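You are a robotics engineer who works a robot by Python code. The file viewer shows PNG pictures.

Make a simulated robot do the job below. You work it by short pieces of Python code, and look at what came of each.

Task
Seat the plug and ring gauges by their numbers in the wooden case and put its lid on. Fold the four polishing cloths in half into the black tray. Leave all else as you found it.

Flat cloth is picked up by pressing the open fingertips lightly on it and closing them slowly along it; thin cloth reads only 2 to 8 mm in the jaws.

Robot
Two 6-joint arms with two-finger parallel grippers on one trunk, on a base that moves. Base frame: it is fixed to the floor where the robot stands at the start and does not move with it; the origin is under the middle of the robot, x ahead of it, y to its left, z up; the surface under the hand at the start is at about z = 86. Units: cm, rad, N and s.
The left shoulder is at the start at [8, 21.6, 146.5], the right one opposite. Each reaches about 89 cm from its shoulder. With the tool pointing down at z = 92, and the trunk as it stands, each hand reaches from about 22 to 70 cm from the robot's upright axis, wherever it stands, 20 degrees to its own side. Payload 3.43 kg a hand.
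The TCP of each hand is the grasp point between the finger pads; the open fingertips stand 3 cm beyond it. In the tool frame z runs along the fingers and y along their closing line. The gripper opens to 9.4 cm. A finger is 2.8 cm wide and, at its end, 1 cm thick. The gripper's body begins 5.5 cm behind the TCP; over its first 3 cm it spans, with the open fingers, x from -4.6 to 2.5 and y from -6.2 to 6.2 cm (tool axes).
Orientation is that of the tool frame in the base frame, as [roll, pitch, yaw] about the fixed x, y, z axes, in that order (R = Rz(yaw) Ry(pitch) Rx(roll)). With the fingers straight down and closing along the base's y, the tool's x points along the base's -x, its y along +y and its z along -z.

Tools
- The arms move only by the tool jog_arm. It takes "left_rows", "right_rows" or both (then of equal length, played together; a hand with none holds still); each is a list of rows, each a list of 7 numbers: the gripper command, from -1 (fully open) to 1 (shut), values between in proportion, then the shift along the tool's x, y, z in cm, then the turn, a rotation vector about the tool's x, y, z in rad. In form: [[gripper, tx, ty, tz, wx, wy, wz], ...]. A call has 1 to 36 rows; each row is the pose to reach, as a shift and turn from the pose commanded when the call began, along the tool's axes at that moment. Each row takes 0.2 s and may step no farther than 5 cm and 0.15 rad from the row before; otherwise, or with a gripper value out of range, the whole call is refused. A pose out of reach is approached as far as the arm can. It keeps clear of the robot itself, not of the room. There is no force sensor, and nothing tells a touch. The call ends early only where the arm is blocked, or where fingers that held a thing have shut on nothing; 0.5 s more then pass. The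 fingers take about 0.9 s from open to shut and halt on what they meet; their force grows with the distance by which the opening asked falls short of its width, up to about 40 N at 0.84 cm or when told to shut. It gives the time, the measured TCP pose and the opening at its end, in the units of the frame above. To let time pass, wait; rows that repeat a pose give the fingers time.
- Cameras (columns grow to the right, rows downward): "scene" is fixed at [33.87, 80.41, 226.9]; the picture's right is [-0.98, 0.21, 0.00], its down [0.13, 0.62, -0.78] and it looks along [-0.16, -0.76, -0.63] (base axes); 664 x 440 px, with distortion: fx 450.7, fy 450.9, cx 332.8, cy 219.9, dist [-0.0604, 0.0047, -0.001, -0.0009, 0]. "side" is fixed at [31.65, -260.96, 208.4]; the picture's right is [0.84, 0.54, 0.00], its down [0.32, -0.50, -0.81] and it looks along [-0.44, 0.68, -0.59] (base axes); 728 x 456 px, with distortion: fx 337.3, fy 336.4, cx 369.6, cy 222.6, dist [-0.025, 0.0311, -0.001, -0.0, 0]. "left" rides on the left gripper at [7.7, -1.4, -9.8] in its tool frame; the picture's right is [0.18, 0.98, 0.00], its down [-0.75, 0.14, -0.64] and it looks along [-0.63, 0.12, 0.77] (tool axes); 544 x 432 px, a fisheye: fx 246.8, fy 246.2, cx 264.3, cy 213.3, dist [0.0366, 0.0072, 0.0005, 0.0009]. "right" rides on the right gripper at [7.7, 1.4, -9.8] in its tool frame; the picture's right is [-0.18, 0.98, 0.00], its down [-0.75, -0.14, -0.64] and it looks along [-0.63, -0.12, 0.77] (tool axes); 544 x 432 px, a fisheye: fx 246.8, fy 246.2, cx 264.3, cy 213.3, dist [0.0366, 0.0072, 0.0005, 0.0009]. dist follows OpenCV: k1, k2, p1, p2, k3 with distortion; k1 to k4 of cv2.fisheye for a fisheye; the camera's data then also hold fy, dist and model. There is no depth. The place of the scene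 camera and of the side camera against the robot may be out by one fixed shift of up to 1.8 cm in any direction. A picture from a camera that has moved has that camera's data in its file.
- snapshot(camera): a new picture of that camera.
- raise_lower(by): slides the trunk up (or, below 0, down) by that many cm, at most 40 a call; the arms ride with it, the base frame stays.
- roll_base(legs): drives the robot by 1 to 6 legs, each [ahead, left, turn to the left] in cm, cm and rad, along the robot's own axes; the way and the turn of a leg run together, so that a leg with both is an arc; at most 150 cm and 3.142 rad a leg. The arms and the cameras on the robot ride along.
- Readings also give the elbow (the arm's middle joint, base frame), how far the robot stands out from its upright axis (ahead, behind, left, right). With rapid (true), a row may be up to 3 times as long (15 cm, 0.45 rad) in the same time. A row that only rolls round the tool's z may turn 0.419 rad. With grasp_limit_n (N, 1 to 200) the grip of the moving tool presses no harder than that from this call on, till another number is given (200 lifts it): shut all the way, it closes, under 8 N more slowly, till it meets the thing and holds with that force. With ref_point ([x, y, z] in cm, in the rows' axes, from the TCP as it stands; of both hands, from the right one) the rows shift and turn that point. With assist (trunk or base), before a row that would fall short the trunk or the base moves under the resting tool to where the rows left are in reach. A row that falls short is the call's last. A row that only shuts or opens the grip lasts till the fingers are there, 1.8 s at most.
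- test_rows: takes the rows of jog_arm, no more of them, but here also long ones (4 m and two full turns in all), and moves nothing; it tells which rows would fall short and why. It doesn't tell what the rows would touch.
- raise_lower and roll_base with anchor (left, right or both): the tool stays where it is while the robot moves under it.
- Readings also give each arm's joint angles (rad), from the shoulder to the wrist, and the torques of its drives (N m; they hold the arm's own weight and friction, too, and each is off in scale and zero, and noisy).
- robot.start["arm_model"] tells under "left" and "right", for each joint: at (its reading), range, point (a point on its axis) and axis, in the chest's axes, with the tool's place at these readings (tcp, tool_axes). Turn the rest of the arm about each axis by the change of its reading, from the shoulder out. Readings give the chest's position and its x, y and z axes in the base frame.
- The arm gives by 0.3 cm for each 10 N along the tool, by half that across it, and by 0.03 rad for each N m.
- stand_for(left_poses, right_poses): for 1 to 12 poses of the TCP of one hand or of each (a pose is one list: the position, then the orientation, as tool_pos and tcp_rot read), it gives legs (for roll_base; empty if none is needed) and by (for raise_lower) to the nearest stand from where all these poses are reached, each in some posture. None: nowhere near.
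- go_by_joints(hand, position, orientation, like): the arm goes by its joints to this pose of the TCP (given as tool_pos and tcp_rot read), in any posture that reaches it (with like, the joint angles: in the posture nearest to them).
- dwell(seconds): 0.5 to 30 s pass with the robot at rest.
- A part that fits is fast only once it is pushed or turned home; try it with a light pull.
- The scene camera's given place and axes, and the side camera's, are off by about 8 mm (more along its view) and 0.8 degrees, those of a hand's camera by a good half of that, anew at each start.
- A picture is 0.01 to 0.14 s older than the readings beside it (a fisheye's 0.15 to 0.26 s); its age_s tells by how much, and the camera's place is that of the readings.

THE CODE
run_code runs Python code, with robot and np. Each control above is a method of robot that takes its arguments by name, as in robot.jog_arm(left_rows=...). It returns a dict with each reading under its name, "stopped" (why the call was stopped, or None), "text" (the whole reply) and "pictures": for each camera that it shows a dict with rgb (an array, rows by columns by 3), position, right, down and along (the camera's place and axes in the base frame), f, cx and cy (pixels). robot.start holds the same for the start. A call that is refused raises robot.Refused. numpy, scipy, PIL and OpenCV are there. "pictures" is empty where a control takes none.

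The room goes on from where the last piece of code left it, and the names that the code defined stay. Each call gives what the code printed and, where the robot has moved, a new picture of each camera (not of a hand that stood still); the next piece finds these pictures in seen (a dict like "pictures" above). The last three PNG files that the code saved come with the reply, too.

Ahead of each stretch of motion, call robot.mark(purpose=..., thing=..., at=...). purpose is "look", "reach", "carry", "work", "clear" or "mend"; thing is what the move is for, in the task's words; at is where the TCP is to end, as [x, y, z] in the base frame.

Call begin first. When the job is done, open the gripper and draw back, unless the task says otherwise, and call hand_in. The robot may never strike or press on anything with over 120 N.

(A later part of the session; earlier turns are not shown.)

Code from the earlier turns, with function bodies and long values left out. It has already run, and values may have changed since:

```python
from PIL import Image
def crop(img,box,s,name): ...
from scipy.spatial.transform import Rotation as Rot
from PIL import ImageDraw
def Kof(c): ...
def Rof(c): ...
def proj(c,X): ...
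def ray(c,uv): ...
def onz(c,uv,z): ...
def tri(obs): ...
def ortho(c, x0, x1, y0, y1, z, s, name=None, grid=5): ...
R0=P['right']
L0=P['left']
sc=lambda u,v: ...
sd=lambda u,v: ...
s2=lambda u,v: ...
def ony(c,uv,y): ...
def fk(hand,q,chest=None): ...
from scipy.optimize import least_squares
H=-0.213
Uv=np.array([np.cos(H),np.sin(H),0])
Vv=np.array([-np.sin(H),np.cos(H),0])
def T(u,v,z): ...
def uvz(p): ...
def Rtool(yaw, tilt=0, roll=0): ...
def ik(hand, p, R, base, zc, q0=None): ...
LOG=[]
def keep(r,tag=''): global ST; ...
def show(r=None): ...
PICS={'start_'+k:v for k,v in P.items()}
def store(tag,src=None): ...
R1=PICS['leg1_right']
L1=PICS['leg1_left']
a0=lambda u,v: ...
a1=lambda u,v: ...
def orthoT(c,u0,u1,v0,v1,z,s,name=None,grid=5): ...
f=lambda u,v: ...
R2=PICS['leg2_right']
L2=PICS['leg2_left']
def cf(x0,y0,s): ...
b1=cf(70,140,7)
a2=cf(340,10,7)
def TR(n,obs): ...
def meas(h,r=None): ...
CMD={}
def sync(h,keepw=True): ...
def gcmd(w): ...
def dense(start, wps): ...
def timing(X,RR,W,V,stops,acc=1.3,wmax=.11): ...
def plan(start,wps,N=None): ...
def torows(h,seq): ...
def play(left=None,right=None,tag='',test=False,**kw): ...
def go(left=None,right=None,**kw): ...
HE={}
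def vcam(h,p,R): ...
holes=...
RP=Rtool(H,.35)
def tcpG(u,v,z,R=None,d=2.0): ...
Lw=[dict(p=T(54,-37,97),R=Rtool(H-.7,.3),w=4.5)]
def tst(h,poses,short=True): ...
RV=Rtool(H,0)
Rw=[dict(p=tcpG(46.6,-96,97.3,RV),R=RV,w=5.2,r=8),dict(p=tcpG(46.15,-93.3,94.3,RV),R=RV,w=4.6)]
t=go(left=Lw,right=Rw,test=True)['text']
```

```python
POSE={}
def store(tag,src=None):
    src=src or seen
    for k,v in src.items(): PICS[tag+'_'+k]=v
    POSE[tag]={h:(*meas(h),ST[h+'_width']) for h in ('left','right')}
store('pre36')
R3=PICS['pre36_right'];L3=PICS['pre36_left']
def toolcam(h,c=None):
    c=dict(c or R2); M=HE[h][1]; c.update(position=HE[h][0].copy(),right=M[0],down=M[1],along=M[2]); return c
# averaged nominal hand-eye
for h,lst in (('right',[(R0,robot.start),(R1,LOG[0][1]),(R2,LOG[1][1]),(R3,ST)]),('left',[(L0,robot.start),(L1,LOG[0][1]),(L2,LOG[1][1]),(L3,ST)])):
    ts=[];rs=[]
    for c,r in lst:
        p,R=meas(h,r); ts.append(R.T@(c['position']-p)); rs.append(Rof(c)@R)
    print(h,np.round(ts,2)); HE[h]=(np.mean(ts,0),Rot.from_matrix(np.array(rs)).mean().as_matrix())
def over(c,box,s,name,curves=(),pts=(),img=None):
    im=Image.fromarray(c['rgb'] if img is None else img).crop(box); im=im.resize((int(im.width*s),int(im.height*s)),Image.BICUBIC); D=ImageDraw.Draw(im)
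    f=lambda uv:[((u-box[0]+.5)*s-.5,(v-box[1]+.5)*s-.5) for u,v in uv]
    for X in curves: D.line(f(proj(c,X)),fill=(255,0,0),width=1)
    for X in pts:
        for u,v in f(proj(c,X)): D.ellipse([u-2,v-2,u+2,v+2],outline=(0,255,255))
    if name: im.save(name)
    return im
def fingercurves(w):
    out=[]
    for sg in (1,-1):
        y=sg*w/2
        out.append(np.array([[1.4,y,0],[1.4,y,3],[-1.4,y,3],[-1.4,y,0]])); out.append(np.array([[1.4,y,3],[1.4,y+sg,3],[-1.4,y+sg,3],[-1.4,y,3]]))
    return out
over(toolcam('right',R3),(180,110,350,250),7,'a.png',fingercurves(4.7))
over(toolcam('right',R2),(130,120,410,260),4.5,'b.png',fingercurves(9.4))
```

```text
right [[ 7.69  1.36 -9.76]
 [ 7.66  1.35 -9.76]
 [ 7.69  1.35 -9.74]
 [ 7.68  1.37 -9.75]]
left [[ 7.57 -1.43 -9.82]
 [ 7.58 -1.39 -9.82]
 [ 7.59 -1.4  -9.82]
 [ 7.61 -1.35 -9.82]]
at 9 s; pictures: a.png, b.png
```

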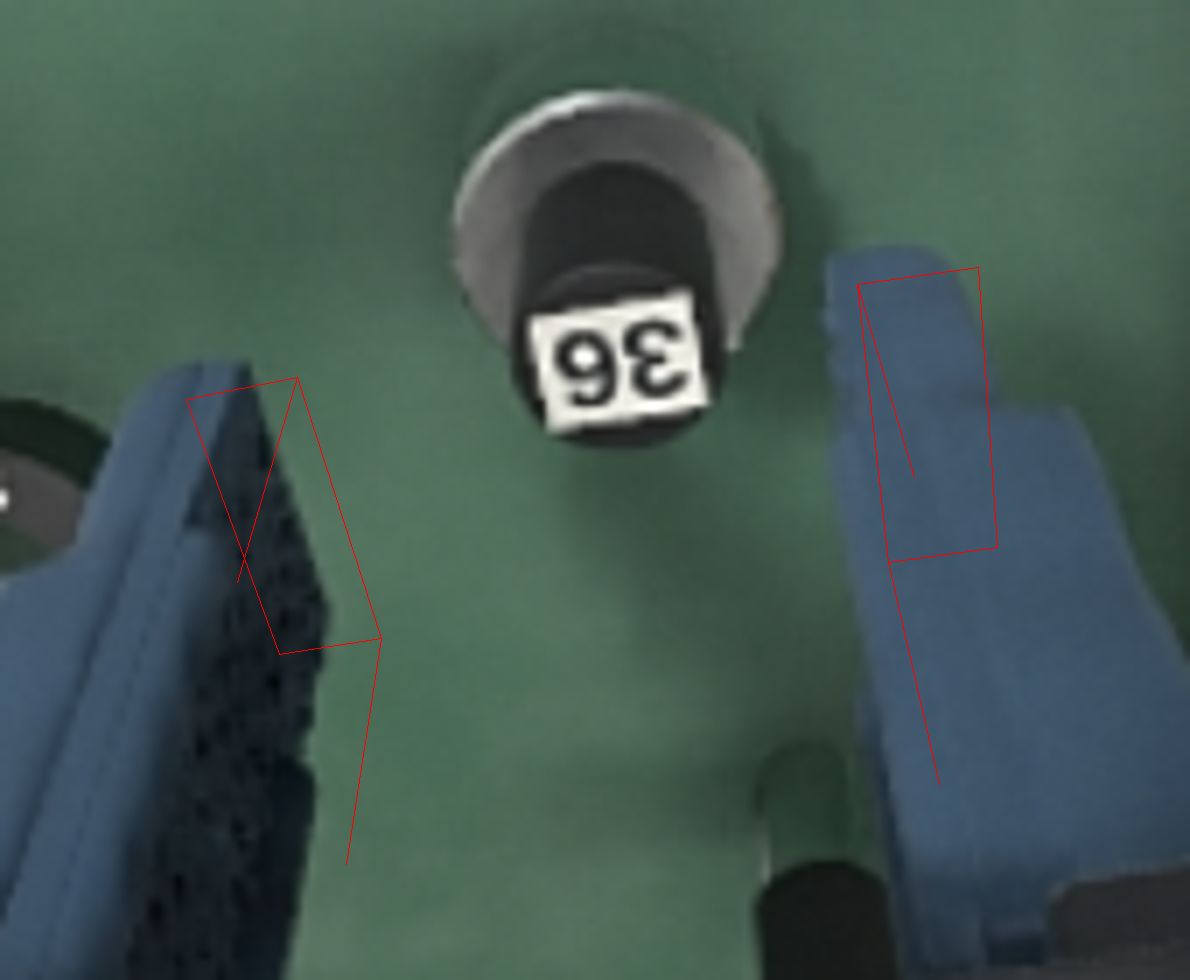

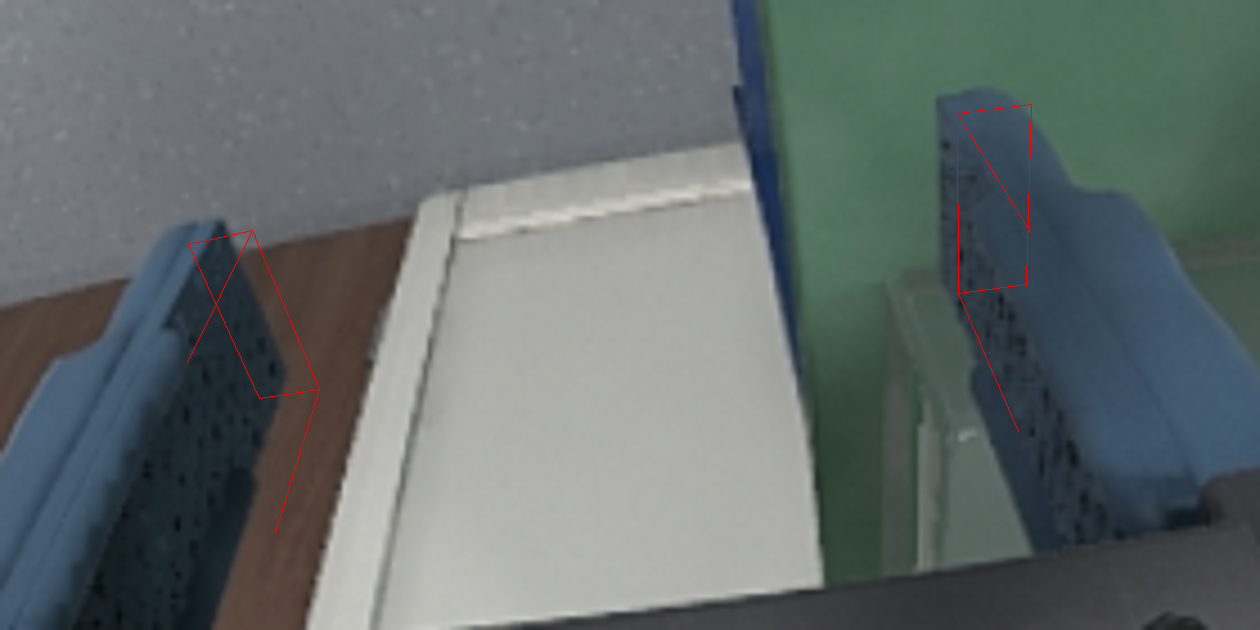

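```python
from scipy.ndimage import map_coordinates, gaussian_filter1d
CAL={'right':np.zeros(6),'left':np.zeros(6)}   # shift in tool frame, turn in camera frame
def cal(c,h='right',x=None,dp=None):
    x=CAL[h] if x is None else x
    M=Rof(c); Rt=M.T@HE[h][1]
    pos=c['position']+Rt@x[:3]; M2=Rot.from_rotvec(x[3:6]).as_matrix()@M
    if dp is not None: pos=pos+dp[:3]; M2=M2@Rot.from_rotvec(dp[3:6]).as_matrix().T
    d=dict(c); d.update(position=pos,right=M2[0],down=M2[1],along=M2[2]); return d
def samp(c,X,ch=None):
    uv=proj(c,X); im=c['rgb'].astype(float); g=im.mean(2) if ch is None else im@np.array(ch,float)
    return map_coordinates(g,[uv[:,1],uv[:,0]],order=3,mode='nearest')
def edge1(prof,s,sign,sig=2):
    g=gaussian_filter1d(prof,sig,order=1,axis=1)*sign; i=np.clip(g[:,3:-3].argmax(1)+3,1,len(s)-2); k=np.arange(len(i))
    a,b,cc=g[k,i-1],g[k,i],g[k,i+1]; off=np.clip(.5*(a-cc)/np.minimum(a-2*b+cc,-1e-9),-1,1)
    return s[i]+off*(s[1]-s[0]),b
def fitcircle(c,u,v,z,rad,sign=1,span=.5,angs=None,ch=None,fixr=False,it=3):
    angs=np.linspace(0,2*np.pi,72,endpoint=False) if angs is None else angs
    for k in range(it):
        s=np.linspace(-span,span,61); rr=np.maximum(rad+s,0)
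        U=u+np.cos(angs)[:,None]*rr; V=v+np.sin(angs)[:,None]*rr
        prof=samp(c,U.ravel()[:,None]*Uv+V.ravel()[:,None]*Vv+[0,0,z],ch).reshape(U.shape)
        e,st=edge1(prof,s,sign); ok=st>.35*np.percentile(st,75)
        pu=u+np.cos(angs)*(rad+e); pv=v+np.sin(angs)*(rad+e)
        r=least_squares(lambda x:(np.hypot(pu-x[0],pv-x[1])-(rad if fixr else x[2]))[ok],[u,v,rad],loss='cauchy',f_scale=.025)
        u,v=r.x[:2]
        if not fixr: rad=r.x[2]
        span=max(.25,span*.7)
    return u,v,rad,float(np.median(np.abs(r.fun))),float((np.abs(r.fun)<.05).sum()/len(angs))
def fitrect(c,u,v,z,hu,hv,span=.5):
    for k in range(3):
        s=np.linspace(-span*.6,span,61); e=[]
        for ax,sg in ((0,1),(0,-1),(1,1),(1,-1)):
            t=np.linspace(-.7,.7,15)[:,None]
            U=u+sg*(hu+s)+0*t if ax==0 else u+t*hu+0*s; V=v+t*hv+0*s if ax==0 else v+sg*(hv+s)+0*t
            prof=samp(c,U.ravel()[:,None]*Uv+V.ravel()[:,None]*Vv+[0,0,z],[0,0,1]).reshape(U.shape).mean(0,keepdims=True)
            e.append(edge1(prof,s,-1)[0][0])
        u+=(e[0]-e[1])/2; v+=(e[2]-e[3])/2; hu+=(e[0]+e[1])/2; hv+=(e[2]+e[3])/2; span=.25
    return u,v,hu,hv
ZT=89.2
FE={('h%d'%k):np.array([*holes[k],ZT]) for k in (36,32,28,24,20,16,12)}
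FE.update({('l%d'%k):np.array([49.9 if holes[k][0]>50 else 42.23,holes[k][1],ZT]) for k in holes})
OBS=[]
def observe(tag,names,h='right',verbose=True):
    c=cal(PICS[tag+'_'+h],h)
    global OBS
    OBS=[o for o in OBS if not(o[0]==tag and o[1]==h and o[2] in names)]
    for n in names:
        u,v,z=FE[n]
        if n[0]=='h':
            f=fitcircle(c,u,v,z,int(n[1:])/20+.04); good=f[4]>.6 and abs(f[2]-int(n[1:])/20-.04)<.08
        else:
            f=fitrect(c,u,v,z,.78,1.34); good=abs(f[2]-.78)<.07 and abs(f[3]-1.34)<.08
        if verbose: print(tag,n,np.round(f,3),'d',np.round([f[0]-u,f[1]-v],2),'' if good else 'BAD')
        if good: OBS.append((tag,h,n,proj(c,T(f[0],f[1],z))[0]))
observe('start',['h32','h28','h24','h20','h16','h12','l36','l32','l28','l24','l16','l12','l22'])
observe('leg1',['h36','h24','h20','h16','h12','l36','l32','l24','l20','l16','l12','l22','l14'])
observe('pre36',['h32','h28','h24','h20','l28','l24','l20','l14'])
```

```text
start h32 [ 5.3021e+01 -6.3440e+01  1.6260e+00  1.6000e-02  8.4700e-01] d [ 0.17 -0.14] 
start h28 [ 5.2999e+01 -6.9084e+01  1.4220e+00  1.3000e-02  8.7500e-01] d [0.1  0.02] 
start h24 [ 5.2974e+01 -7.4549e+01  1.2180e+00  2.6000e-02  7.0800e-01] d [0.07 0.  ] 
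start h20 [ 5.2956e+01 -7.9708e+01  1.0280e+00  2.7000e-02  6.6700e-01] d [0.06 0.09] 
start h16 [ 4.5851e+01 -5.7444e+01  8.3700e-01  1.1000e-02  1.0000e+00] d [ 0.05 -0.04] 
start h12 [ 4.5832e+01 -6.2811e+01  6.4100e-01  9.0000e-03  9.7200e-01] d [ 0.03 -0.01] 
start l36 [ 50.03  -57.481   0.767   1.346] d [ 0.13 -0.08] 
start l32 [ 50.02  -63.474   0.769   1.346] d [ 0.12 -0.17] 
start l28 [ 49.981 -69.155   0.802   1.349] d [ 0.08 -0.06] 
start l24 [ 49.973 -74.629   0.802   1.348] d [ 0.07 -0.08] 
start l16 [ 42.269 -57.47    0.749   1.316] d [ 0.04 -0.07] 
start l12 [ 42.274 -62.856   0.777   1.333] d [ 0.04 -0.06] 
start l22 [ 42.257 -70.635   0.778   1.347] d [ 0.03 -0.03] 
leg1 h36 [ 5.3060e+01 -5.7336e+01  1.8370e+00  2.2000e-02  8.6100e-01] d [0.21 0.06] 
leg1 h24 [ 5.3009e+01 -7.4638e+01  1.2430e+00  1.2000e-02  9.8600e-01] d [ 0.11 -0.09] 
leg1 h20 [ 5.2992e+01 -7.9848e+01  1.0430e+00  9.0000e-03  1.0000e+00] d [ 0.09 -0.05] 
leg1 h16 [ 4.5823e+01 -5.7327e+01  8.5000e-01  7.0000e-03  1.0000e+00] d [0.02 0.07] 
leg1 h12 [ 4.5808e+01 -6.2775e+01  6.4400e-01  9.0000e-03  1.0000e+00] d [0.01 0.02] 
leg1 l36 [ 50.043 -57.277   0.766   1.326] d [0.14 0.12] 
leg1 l32 [ 50.014 -63.348   0.76    1.312] d [ 0.11 -0.05] 
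leg1 l24 [ 50.005 -74.643   0.77    1.32 ] d [ 0.1  -0.09] 
leg1 l20 [ 49.981 -79.857   0.773   1.316] d [ 0.08 -0.06] 
leg1 l16 [ 42.251 -57.289   0.761   1.32 ] d [0.02 0.11] 
leg1 l12 [ 42.234 -62.732   0.759   1.321] d [0.   0.07] 
leg1 l22 [ 42.215 -70.583   0.765   1.313] d [-0.02  0.02] 
leg1 l14 [ 42.196 -78.617   0.755   1.318] d [-0.03 -0.02] 
pre36 h32 [ 5.3110e+01 -6.3119e+01  1.6490e+00  1.9000e-02  8.0600e-01] d [0.26 0.18] 
pre36 h28 [ 5.3089e+01 -6.8899e+01  1.4480e+00  1.2000e-02  9.1700e-01] d [0.19 0.2 ] 
pre36 h24 [ 5.3066e+01 -7.4447e+01  1.2530e+00  1.2000e-02  9.8600e-01] d [0.17 0.1 ] 
pre36 h20 [ 5.3050e+01 -7.9687e+01  1.0540e+00  9.0000e-03  1.0000e+00] d [0.15 0.11] 
pre36 l28 [ 50.053 -68.82    0.759   1.331] d [0.15 0.28] 
pre36 l24 [ 50.037 -74.391   0.758   1.32 ] d [0.14 0.16] 
pre36 l20 [ 50.019 -79.653   0.754   1.32 ] d [0.12 0.15] 
pre36 l14 [ 42.215 -78.437   0.752   1.313] d [-0.02  0.16]
at 9 s; pictures: none, as the robot has not moved
```

```python
np.set_printoptions(suppress=True,linewidth=170)
fa=cf(180,110,7); fb=cf(130,120,4.5)
FING={'right':[(fa(249,362),(1.4,-1,4.7)),(fa(330,612),(-1.4,-1,4.7)),(fa(826,258),(1.4,1,4.7)),(fb(222,220),(1.4,-1,9.4)),(fb(286,376),(-1.4,-1,9.4)),(fb(937,98),(1.4,1,9.4))],'left':[]}
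ODO={'start':.15,'leg1':.15}
DP={}
def BA(verbose=True):
    global ZT,GAP
    names=sorted({o[2] for o in OBS}); views=sorted({(o[0],o[1]) for o in OBS})
    def unpack(x):
        return {'right':x[:6],'left':x[6:12]},x[12],x[13],x[14:14+2*len(names)].reshape(-1,2),x[14+2*len(names):].reshape(-1,6)
    def f(x):
        C,zt,gap,F,D=unpack(x); res=[]
        for j,(tag,h) in enumerate(views):
            c=cal(PICS[tag+'_'+h],h,C[h],D[j]); ob=[o for o in OBS if o[0]==tag and o[1]==h]
            X=np.array([T(*F[names.index(o[2])],zt) for o in ob])
            res.append(((proj(c,X)-np.array([o[3] for o in ob]))/.15).ravel())
            s=ODO.get(tag,.05); res.append(D[j]/np.array([s,s,.05,.001,.001,.001+(.002 if tag in ODO else 0)]))
        for h in C:
            res.append(C[h]/np.array([.3,.3,.3,.006,.006,.006]))
            c=cal(toolcam(h),h,C[h])
            for uv,(fx,sg,w) in FING[h]: res.append((proj(c,[fx,sg*(w/2+gap),3.0])[0]-uv)/.7)
        res.append([gap/.15]); return np.concatenate(res)
    x0=np.r_[CAL['right'],CAL['left'],ZT,0.05,np.array([FE[n][:2] for n in names]).ravel(),np.zeros(6*len(views))]
    r=least_squares(f,x0,loss='soft_l1',x_scale='jac'); C,ZT,GAP,F,D=unpack(r.x); CAL.update(C)
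    for n in FE:
        FE[n][2]=ZT
        if n in names: FE[n][:2]=F[names.index(n)]
    for j,v in enumerate(views): DP[v]=D[j]
    sd_=np.sqrt(np.diag(np.linalg.inv(r.jac.T@r.jac)))
    if verbose:
        print('cal',C['right'].round(4),C['left'].round(4),'ZT',round(ZT,2),'gap',round(GAP,2),'rms',np.sqrt(np.mean(r.fun**2)).round(2)); print('sd',sd_[:14].round(4))
        print({v[0]+v[1][0]:uvz(D[j][:3]).round(2).tolist() for j,v in enumerate(views)})
        print({n:FE[n][:2].round(2).tolist() for n in FE if n[0]=='h' or n in('l22','l14')})
BA()
c3=cal(R3); c2_=cal(R2); c1=cal(R1)
TR('36 corner',[(c1,b1(407,413)),(c2_,a2(1053,231)),(c3,fa(529,318))])
TR('36 corner',[(c1,b1(498,399)),(c2_,a2(1141,238)),(c3,fa(691,292))])
TR('36 corner',[(c2_,a2(1047,330)),(c3,fa(549,434))])
TR('36 corner',[(c2_,a2(1133,337)),(c3,fa(709,403))])
TR('36 shoulder',[(c2_,a2(945,252)),(c3,fa(616,240))])
TR('table corner',[(c1,(29.5,140)),(c3,(65,82))])
```

```text
cal [-0.1583  0.374  -0.1578  0.0023  0.0015  0.0021] [ 0. -0.  0.  0. -0. -0.] ZT 89.49 gap 0.12 rms 0.57
sd [0.08   0.0385 0.1446 0.0019 0.0019 0.0022 0.3    0.3    0.3    0.006  0.006  0.006  0.1655 0.0448]
{'leg1r': [0.01, 0.07, -0.01], 'pre36r': [0.0, -0.01, 0.0], 'startr': [-0.02, -0.02, 0.0]}
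{'h36': [53.11, -57.11], 'h32': [53.13, -63.09], 'h28': [53.13, -68.78], 'h24': [53.12, -74.26], 'h20': [53.11, -79.45], 'h16': [45.94, -57.08], 'h12': [45.93, -62.48], 'l22': [42.37, -70.25], 'l14': [42.36, -78.23]}
36 corner [ 45.69 -93.52  91.46] [0.1, 0.07, 0.13]
36 corner [ 45.69 -91.92  91.47] [0.08, 0.11, 0.09]
36 corner [ 46.96 -93.47  91.42] [0.06, 0.06]
36 corner [ 46.92 -91.86  91.4 ] [0.05, 0.05]
36 shoulder [ 46.31 -92.65  88.5 ] [0.04, 0.04]
table corner [  36.36 -110.14   85.6 ] [0.02, 0.02]
at 9 s; pictures: none, as the robot has not moved
```

```python
def circ(u,v,z,r,n=60):
    a=np.linspace(0,2*np.pi,n); return (u+r*np.cos(a))[:,None]*Uv+(v+r*np.sin(a))[:,None]*Vv+[0,0,z]
def boost(img,lo=20,hi=150): return np.clip((img.astype(float)-lo)*255/(hi-lo),0,255).astype(np.uint8)
def hcat(ims,name):
    W=sum(i.width for i in ims);Hh=max(i.height for i in ims); I=Image.new('RGB',(W,Hh)); x=0
    for i in ims: I.paste(i,(x,0)); x+=i.width
    I.save(name)
cv=[circ(46.31,-92.68,91.45,1.0),circ(46.31,-92.68,88.5,1.8),circ(46.31,-92.68,88.5,1.0),circ(46.31,-92.68,86,1.8)]
hcat([over(c3,(235,100,300,180),9,None,cv,img=boost(R3['rgb'])),over(c2_,(435,10,510,90),9,None,cv,img=boost(R2['rgb']))],'a.png')
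over(c3,(345,30,544,250),5,'b.png')
c0=cal(R0)
TR('yellow NR',[(c0,a0(757,96)),(c1,a1(1309,81))])
TR('yellow FR',[(c0,a0(857,798)),(c1,a1(1117,687))])
TR('ring22 top',[(c1,b1(268,537)),(c2_,a2(296,510))])
TR('ring22 label',[(c1,b1(229,473)),(c2_,a2(301,390)),(c3,(173.8,179.5))])
```

```text
yellow NR [ 39.65 -47.76  86.22] [0.02, 0.02]
yellow FR [ 64.82 -47.61  86.29] [0.0, 0.0]
ring22 top [  50.16 -102.3    87.25] [0.04, 0.04]
ring22 label [  48.57 -102.13   87.23] [0.08, 0.09, 0.13]
at 9 s; pictures: a.png, b.png
```

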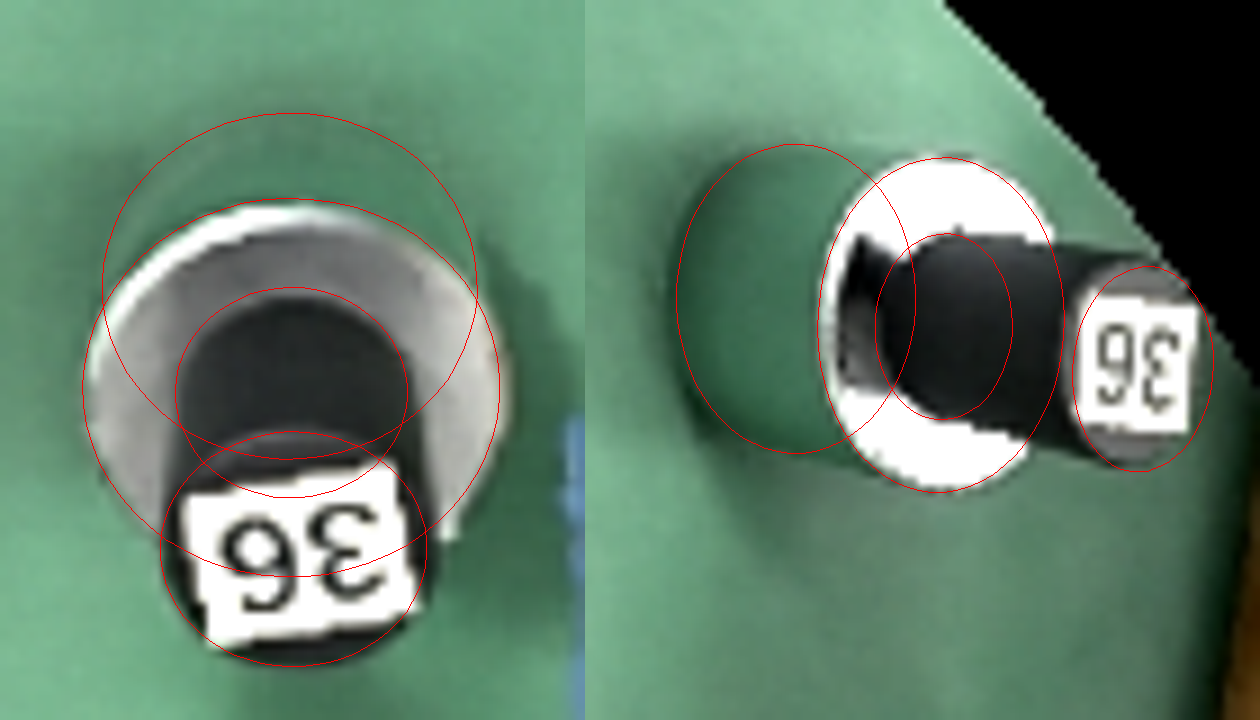

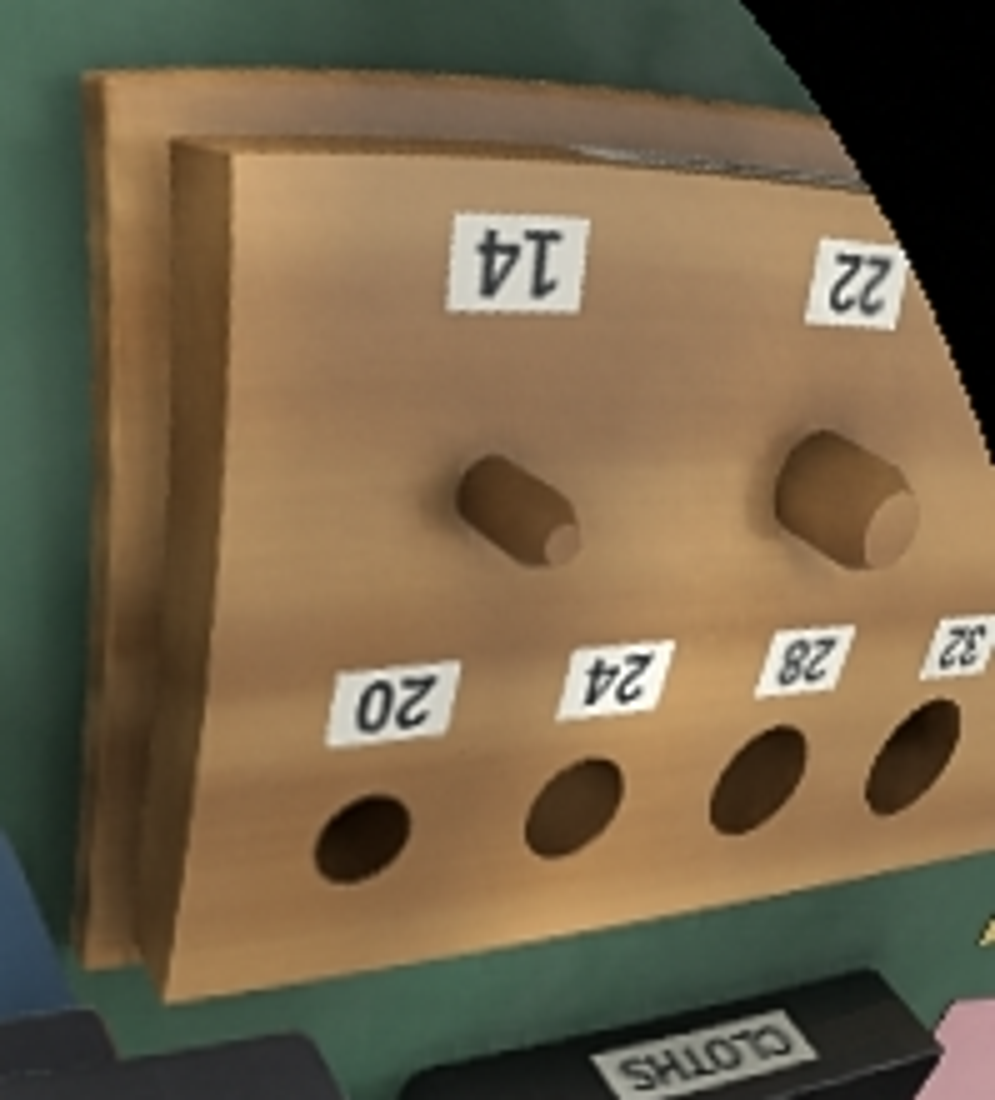

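```python
def off(h='right'): return meas(h)[0]-CMD[h][0]
def grip(h='right',w=0.0,tag='grip',**kw):
    s=[[CMD[h][0],CMD[h][1],w]]
    return play(**{h:s},tag=tag,**kw)
def keeppics(tag,r):
    store(tag,r['pictures']); return r
o=off()
robot.mark(purpose='reach',thing='plug gauge 36',at=list(tcpG(46.38,-92.62,90.45,RV)))
pg=tcpG(46.38,-92.62,90.45,RV)-o*.7
seq=plan(CMD['right'],[dict(p=pg+[0,0,2.4],w=4.3,r=1.5,v=2),dict(p=pg,w=3.6,v=1.6)])
r=play(right=seq+[[pg,RV,0.0]],tag='g36'); print(r['pictures'].keys()); keeppics('g36',r)
```

```text
g36 right at [ 46.32 -92.61  92.41] meas-cmd [-0.1   0.13  0.02] rot [ 0.001 -0.003  0.   ] w 2.02 rows 5 t 10.2 zc 146.49
dict_keys([])
at 10 s; pictures: scene, right, side
```

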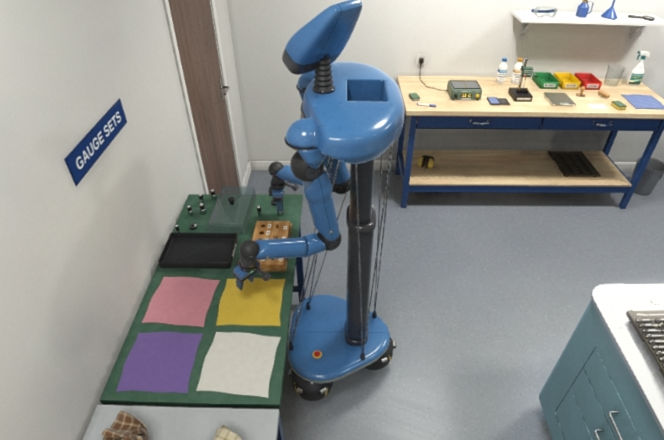

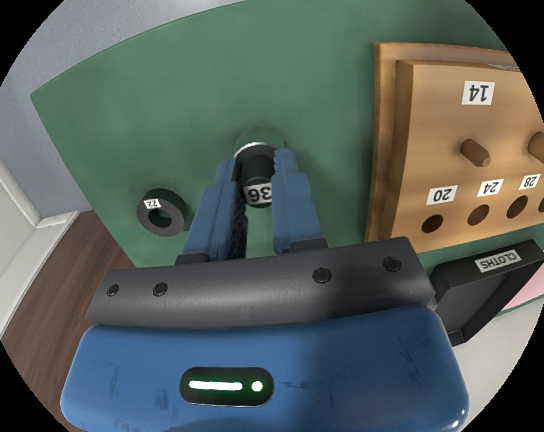

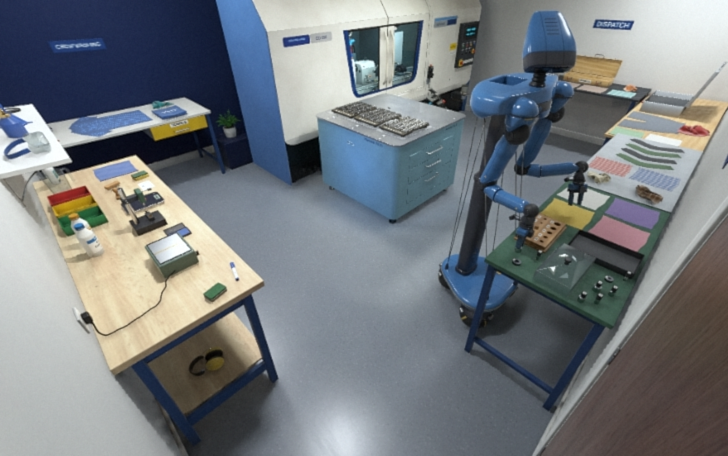

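```python
store('g36')
observe('g36',['h28','h24','h20','l28','l24','l20','l14'],verbose=False); BA()
p=meas('right')[0]; o=off()
hu,hv,_=FE['h36']
tgt=T(hu-.06,hv,96.45)-o
wp=[dict(p=CMD['right'][0]+[0,0,6.6],r=3.5,v=3),dict(p=T(52.5,-82,98.9),r=6),dict(p=tgt+[0,0,2.2],r=2.0),dict(p=tgt,v=1.5)]
t=go(right=wp,test=True)['text']; print(t)
if 'every row' in t:
    robot.mark(purpose='carry',thing='plug gauge 36',at=list(T(hu,hv,93.4)))
    r=go(right=wp,tag='hov36')
    PICS['hov36_left']=robot.snapshot(camera='left')['pictures']['left']
    crop(PICS['hov36_left']['rgb'],(0,90,200,290),5,'a.png')
```

```text
cal [-0.1608  0.3753 -0.1566  0.0022  0.0017  0.0019] [ 0. -0. -0.  0.  0.  0.] ZT 89.46 gap 0.12 rms 0.59
sd [0.0795 0.0383 0.1445 0.0018 0.0019 0.0021 0.3    0.3    0.3    0.006  0.006  0.006  0.1626 0.0448]
{'g36r': [0.01, 0.02, 0.03], 'leg1r': [0.01, 0.05, -0.01], 'pre36r': [-0.01, -0.03, -0.01], 'startr': [-0.02, 0.01, -0.0]}
{'h36': [53.12, -57.1], 'h32': [53.14, -63.09], 'h28': [53.13, -68.78], 'h24': [53.12, -74.28], 'h20': [53.12, -79.46], 'h16': [45.94, -57.07], 'h12': [45.93, -62.48], 'l22': [42.37, -70.25], 'l14': [42.36, -78.25]}
every row is in reach
hov36 right at [ 53.09 -57.06  96.47] meas-cmd [-0.07  0.17  0.04] rot [ 0.001 -0.003  0.   ] w 2.02 rows 15 t 13.6 zc 146.49
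at 14 s; pictures: scene, right, side, a.png
```

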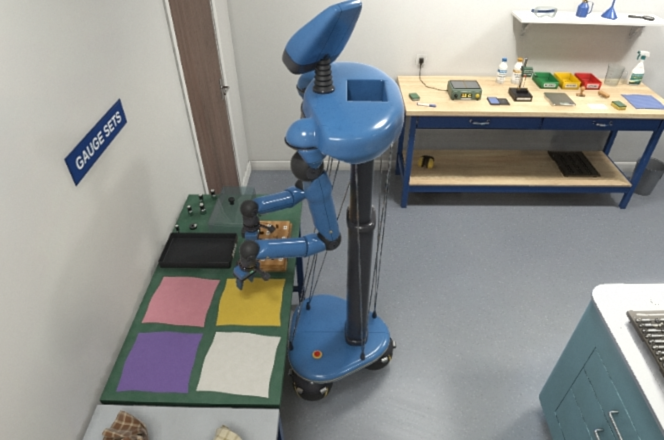

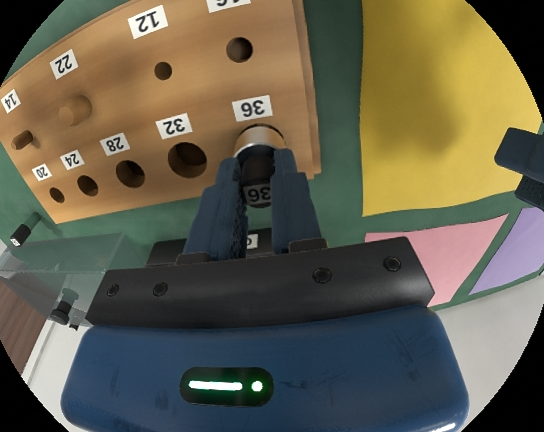

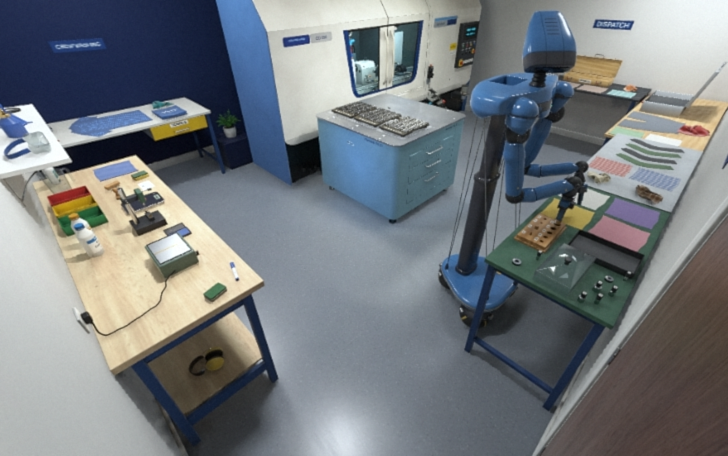

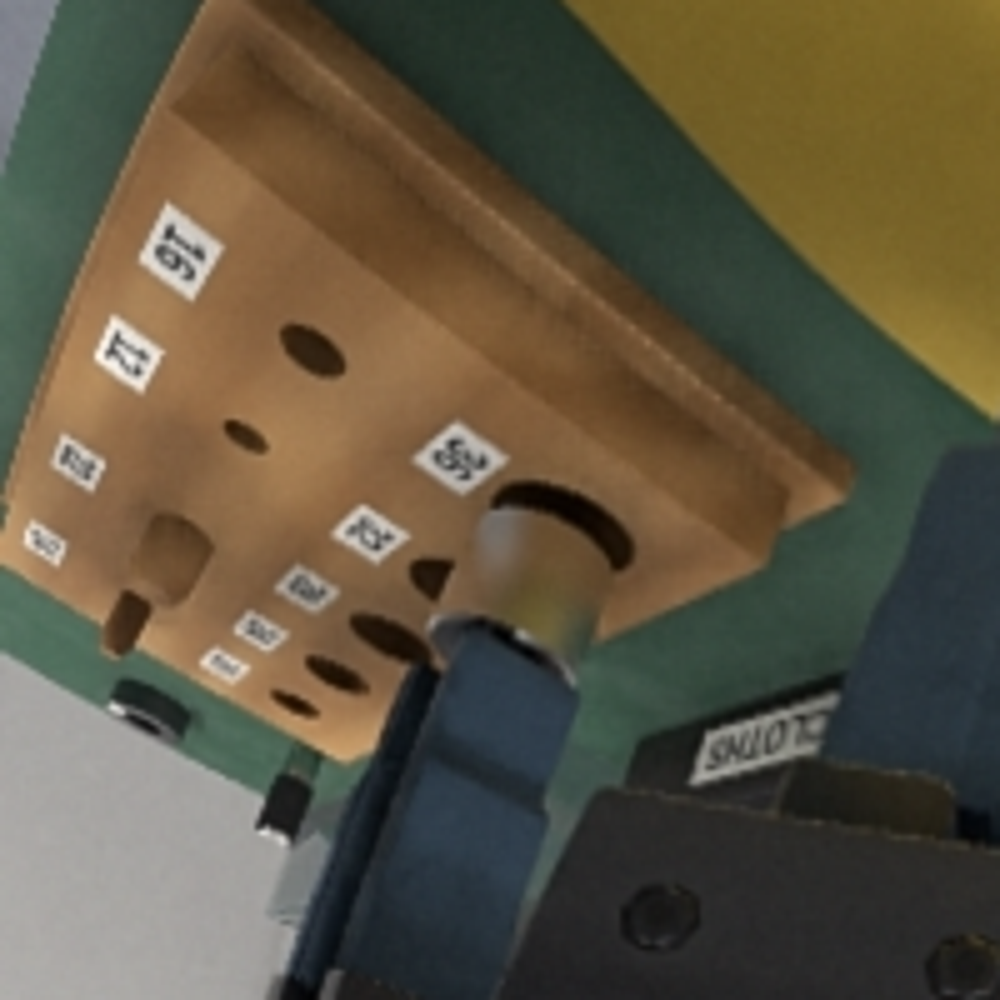

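```python
store('hov36')
g=cf(0,90,5)
for n,p in (('h16',(312,350)),('h12',(244,436)),('l16',(181,251)),('l12',(129,353)),('l36',(462,456)),('l32',(371,535)),('h24',(337,674)),('l22',(78,462))):
    OBS.append(('hov36','left',n,np.array(g(*p))))
BA(False)
observe('hov36',['h32','h28','h24','h20','h16','h12','l36','l32','l28','l24','l12','l22'],verbose=False)
observe('hov36',['h16','h12','l36','l32','l28','l16','l12','l22','h24'],'left',verbose=False)
observe('pre36',['h36','h32','h28','h16','h12','l36','l32','l28','l16','l12','l22'],'left',verbose=False)
BA()
def camv(tag,h='right'): return cal(PICS[tag+'_'+h],h,None,DP.get((tag,h)))
cr=camv('hov36'); cl=camv('hov36','left')
p=uvz(meas('right')[0]); zb=p[2]-6.33
hu,hv,_=FE['h36']
def plugc(u,v,zb,r): return [circ(u,v,zb,r),circ(u,v,zb+2.45,r),circ(u,v,zb+5.4,1.0)]
cv=plugc(hu,hv,zb,1.8)+[circ(hu,hv,ZT,1.84)]
hcat([over(cr,(225,110,295,215),9,None,cv),over(cl,(75,175,140,240),10,None,cv)],'a.png')
```

```text
cal [-0.187   0.379  -0.1008  0.0026  0.0026  0.0012] [ 0.562  -0.0247 -0.295   0.0034 -0.004  -0.0059] ZT 89.39 gap 0.11 rms 0.7
sd [0.0745 0.033  0.1368 0.0013 0.0013 0.0014 0.0995 0.1065 0.1676 0.0019 0.0021 0.0017 0.1438 0.0432]
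{'g36r': [0.01, 0.02, 0.02], 'hov36l': [-0.02, -0.01, -0.01], 'hov36r': [-0.0, 0.0, 0.2], 'leg1r': [0.02, 0.06, -0.03], 'pre36l': [0.01, 0.01, 0.01], 'pre36r': [-0.01, -0.03, -0.02], 'startr': [0.05, -0.02, -0.03]}
{'h36': [53.2, -57.12], 'h32': [53.19, -63.11], 'h28': [53.18, -68.79], 'h24': [53.17, -74.3], 'h20': [53.16, -79.48], 'h16': [46.03, -57.1], 'h12': [46.01, -62.47], 'l22': [42.43, -70.26], 'l14': [42.4, -78.26]}
at 14 s; pictures: a.png
```

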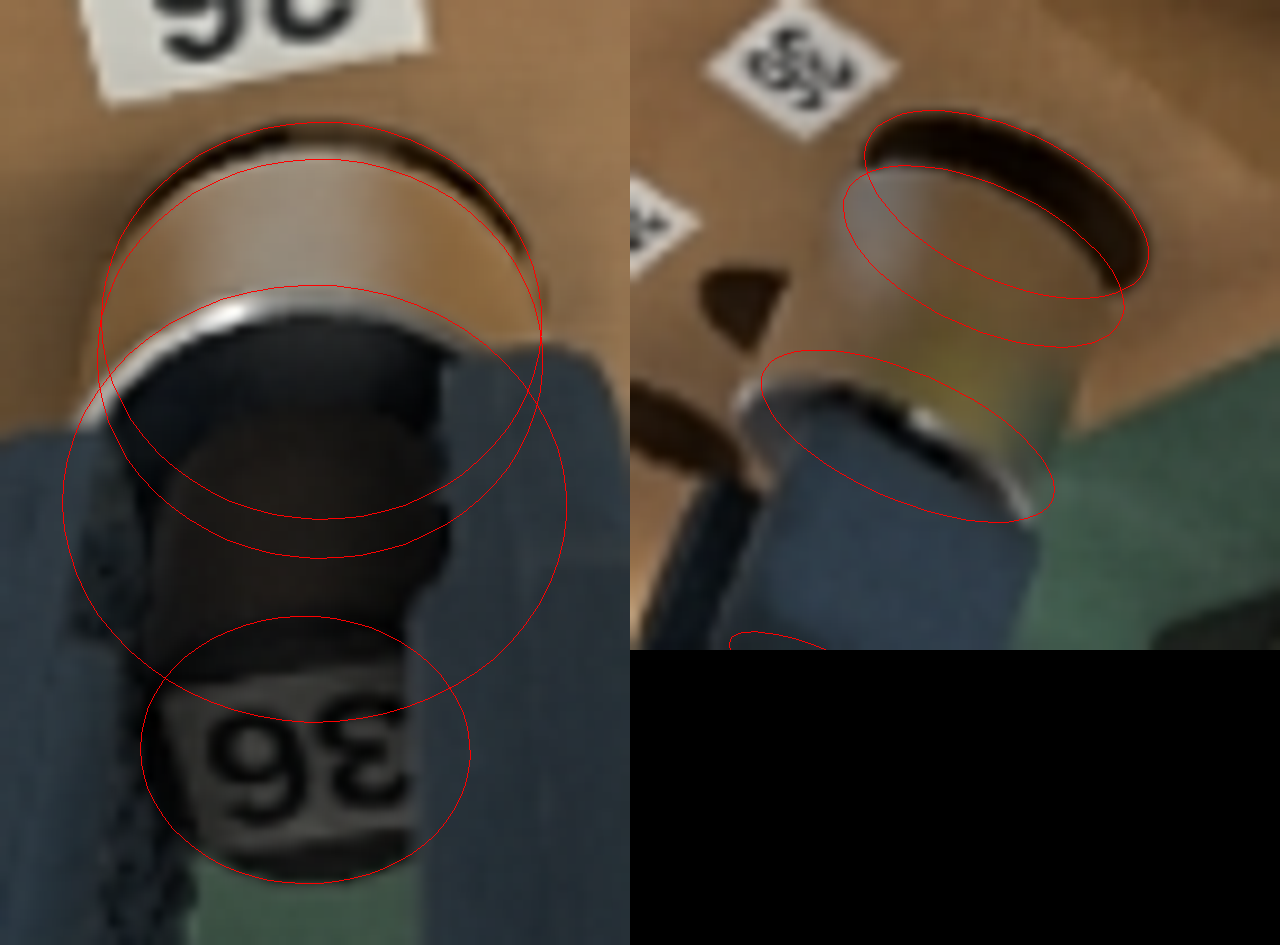

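```python
def arc(u,v,z,r,a0_,a1_,n=25):
    a=np.radians(np.linspace(a0_,a1_,n)); return (u+r*np.cos(a))[:,None]*Uv+(v+r*np.sin(a))[:,None]*Vv+[0,0,z]
def edges(c,X,sign,span=3,ch=None):
    uv=proj(c,X); t=np.gradient(uv,axis=0); t/=np.linalg.norm(t,axis=1)[:,None]; n=np.stack([t[:,1],-t[:,0]],1)
    s=np.linspace(-span-1,span+1,int(16*(span+1))+1); im=c['rgb'].astype(float); g=im.mean(2) if ch is None else im@np.array(ch,float)
    Q=uv[:,None,:]+s[None,:,None]*n[:,None,:]
    prof=map_coordinates(g,[Q[...,1].ravel(),Q[...,0].ravel()],order=3,mode='nearest').reshape(len(uv),-1)
    if sign==0:
        gm=gaussian_filter1d(prof.mean(0),3,order=1); sign=np.sign(gm[np.abs(gm).argmax()])
    e,st=edge1(prof,s,sign,3); return uv+e[:,None]*n,n,st
def fitcurves(items,x0,prior=None,spans=(3,2,1.5)):
    # items: (cam, fn(x)->3D curve, sign, ch)
    x=np.array(x0,float)
    for sp in spans:
        E=[edges(c,fn(x),sg,sp,ch) for c,fn,sg,ch in items]
        def f(y):
            res=[((proj(c,fn(y))-e[0])*e[1]).sum(1)*np.minimum(1,e[2]/max(np.median(e[2]),1e-6)).clip(0) for (c,fn,sg,ch),e in zip(items,E)]
            if prior is not None: res.append((y-np.array(x0))/np.array(prior)*.3)
            return np.concatenate(res)
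        r=least_squares(f,x,loss='cauchy',f_scale=.3); x=r.x
    return x,float(np.sqrt(np.mean(r.fun**2))),E
def az(c,u,v):
    q=uvz(c['position']); return np.degrees(np.arctan2(q[1]-v,q[0]-u))
ar,al=az(cr,hu,hv),az(cl,hu,hv); print(ar,al)
a_=arc(hu,hv,90.2,1.8,ar-40,ar+40); uv=proj(cr,a_); print(uv[[0,12,24]])
items=[(cr,lambda x:arc(x[0],x[1],x[2],1.8,ar-45,ar+45),-1,None),(cl,lambda x:arc(x[0],x[1],x[2],1.8,al-50,al+45),-1,None)]
# outward normal check
e=edges(cr,a_,-1); print(e[1][12])
```

```text
166.86828038827295 108.02915677611337
[[277.385143   133.90352137]
 [261.00133992 127.55000697]
 [244.15058438 132.63112789]]
[-0.03850996  0.99925822]
at 14 s; pictures: none, as the robot has not moved
```

```python
n=edges(cr,a_,-1)[1][12]; OUT=1 if n[1]<0 else -1; print('outward is',OUT)
items=[(cr,lambda x:arc(x[0],x[1],x[2],1.8,ar-45,ar+45),-OUT,None),(cl,lambda x:arc(x[0],x[1],x[2],1.8,al-50,al+45),-OUT,None)]
x,rms,E=fitcurves(items,[hu-.1,hv,90.2]); print(x.round(3),rms,(x[:2]-[hu,hv]).round(3))
hit=[(cr,lambda x:arc(x[0],x[1],x[2],1.84,ar-45,ar+45),OUT,None),(cl,lambda x:arc(x[0],x[1],x[2],1.84,al-80,al+80),OUT,None)]
xh,rms,E=fitcurves(hit,[hu,hv,ZT],spans=(1,1)); print(xh.round(3),rms)
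cv=plugc(*x,1.8)
hcat([over(cr,(225,110,295,215),9,None,cv),over(cl,(75,175,140,240),10,None,cv)],'a.png')
```

```text
outward is -1
[ 53.081 -57.108  90.2  ] 0.16812921757251983 [-0.121  0.007]
[ 53.196 -57.113  89.403] 0.14351922399307204
at 14 s; pictures: a.png
```

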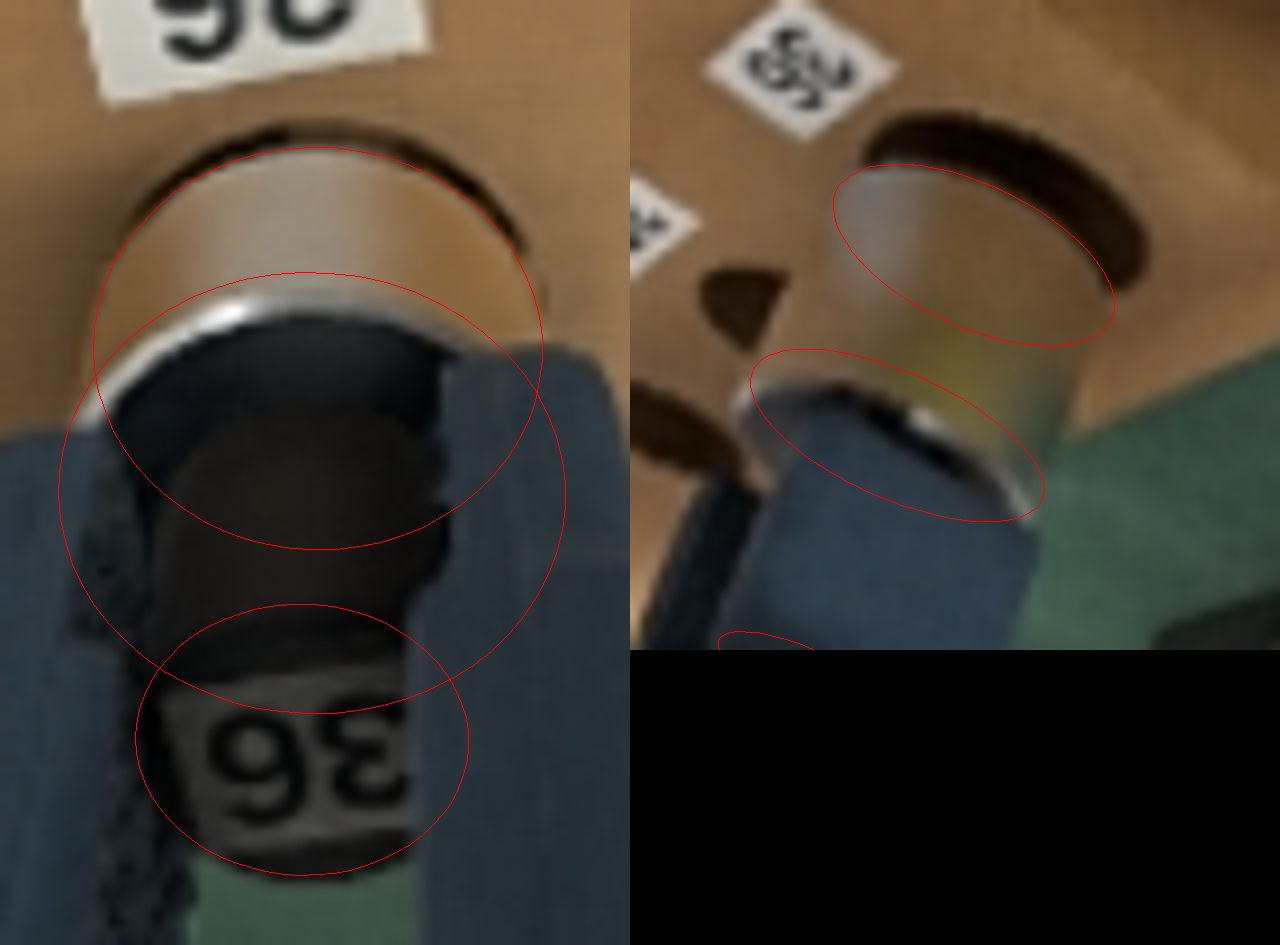

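```python
def lag(o0,h='right'): return uvz(off(h)-o0)
o0=off(); c0_=CMD['right'][0].copy()
robot.mark(purpose='work',thing='plug gauge 36',at=list(T(hu,hv,93.3)))
d=T(.14,0,0)
r=play(right=[[c0_+d+[0,0,z],RV,0.0] for z in (-.2,-.55,-.95,-1.4)],tag='in'); l=lag(o0); print(l.round(2),ST['right_joint torques'])
if l[2]<.15:
    r=play(right=[[c0_+d+[0,0,z],RV,0.0] for z in (-1.9,-2.5,-2.95,-3.25)],tag='seat'); print(lag(o0).round(2),ST['right_joint torques'])
PICS['x_left']=robot.snapshot(camera='left')['pictures']['left']
crop(PICS['x_left']['rgb'],(40,140,180,270),6,'a.png')
```

```text
in right at [ 53.22 -57.02  95.06] meas-cmd [-0.09  0.21  0.03] rot [-0.001 -0.005  0.   ] w 2.02 rows 4 t 14.7 zc 146.49
[-0.02  0.04 -0.01] [-1.02, 10.19, -0.16, 7.83, 0.14, -0.04, -0.03]
seat right at [ 53.21 -57.05  93.6 ] meas-cmd [-0.09  0.18  0.42] rot [ 0.002 -0.008  0.   ] w 2.02 rows 4 t 15.8 zc 146.51
[-0.02  0.01  0.38] [-0.38, 8.52, -0.07, 4.85, 0.24, 0.36, -0.08]
at 16 s; pictures: scene, right, side, a.png
```

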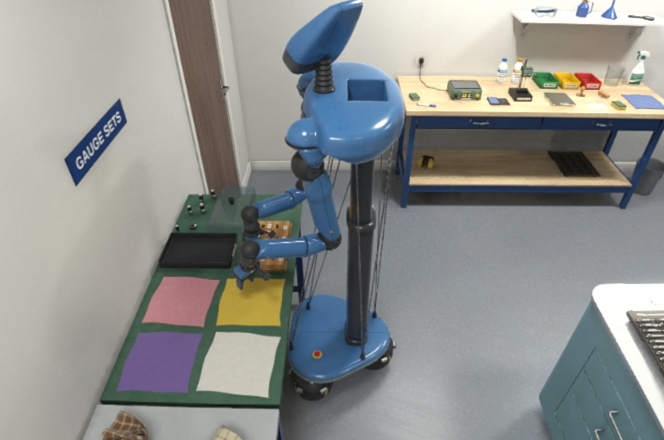

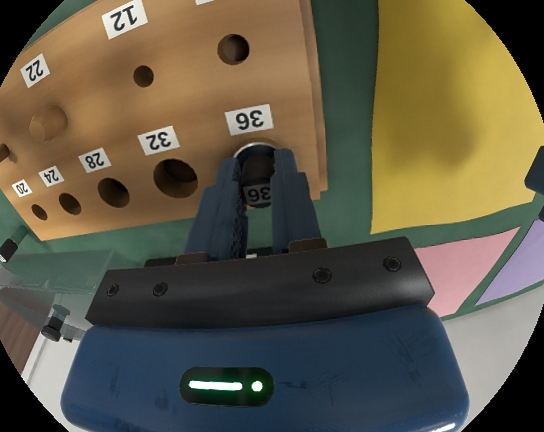

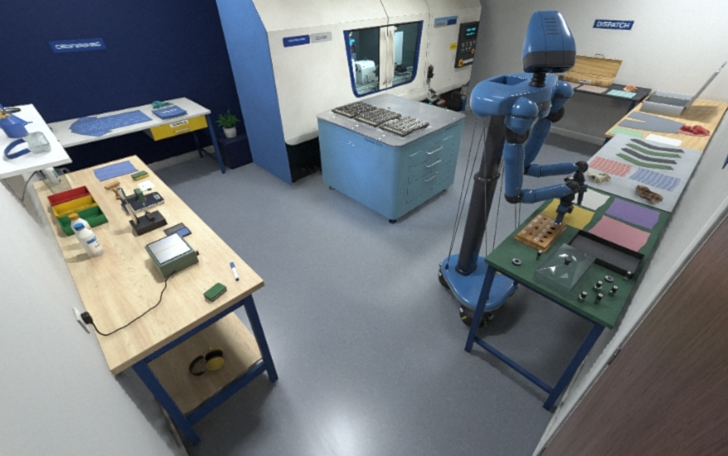

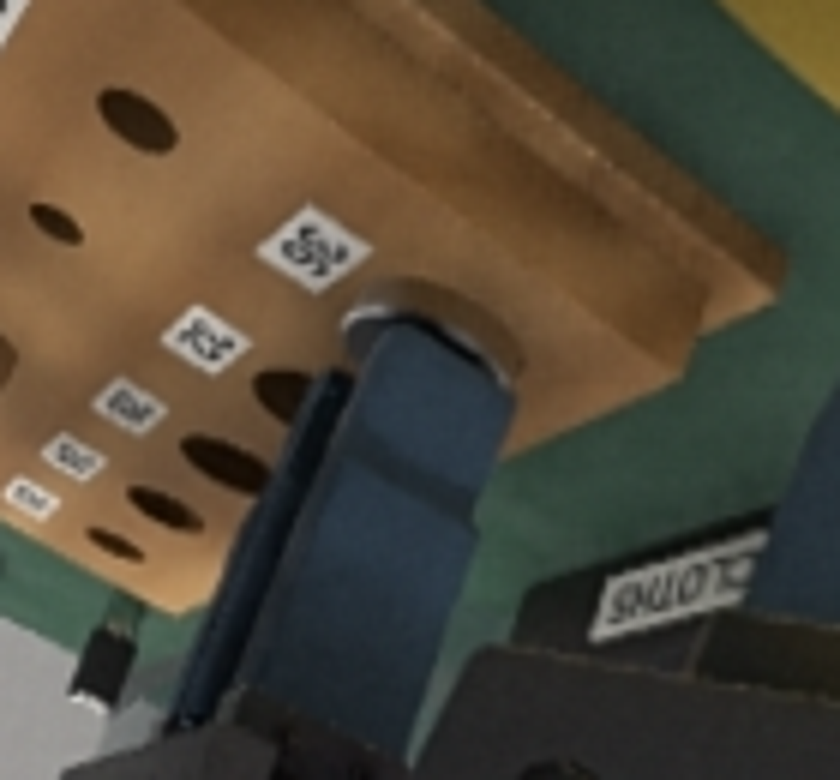

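```python
store('seat36')
crop(boost(seen['right']['rgb'],0,110),(85,140,215,215),9,'b.png')
c2_=camv('leg2') if ('leg2','right') in DP else cal(R2)
q=uvz(onz(c2_,a2(1010,1020),91.5)); print(q, uvz(onz(c2_,a2(1093,283),91.5)))
PL={16:q[:2]}
def release(w=3.6,up=.3):
    c=CMD['right']; return [[c[0]+[0,0,up],c[1],c[2]],[c[0]+[0,0,up],c[1],w]]
robot.mark(purpose='clear',thing='plug gauge 36',at=list(CMD['right'][0]+[0,0,4]))
r=play(right=release()[1:],tag='rel')
robot.mark(purpose='reach',thing='plug gauge 16',at=list(tcpG(*PL[16],90.45,RV)))
wp=[dict(p=CMD['right'][0]+[0,0,5.0],r=2.0,v=2.5),dict(p=tcpG(PL[16][0],PL[16][1]+3,96,RV)-o0,r=3,w=4.2),dict(p=tcpG(*PL[16],94.0,RV)-o0,w=4.2,v=2)]
r=go(right=wp,tag='pre16')
```

```text
[ 56.78327671 -91.77905567  91.5       ] [ 46.31126071 -92.93862286  91.5       ]
rel right at [ 53.14 -56.99  93.48] meas-cmd [-0.16  0.24 -0.  ] rot [-0.007 -0.004  0.001] w 3.62 rows 1 t 16.7 zc 146.49
pre16 right at [ 56.81 -91.8   96.06] meas-cmd [-0.05  0.16  0.1 ] rot [-0.002 -0.003  0.   ] w 4.21 rows 14 t 19.9 zc 146.49
at 20 s; pictures: scene, right, side, b.png
```

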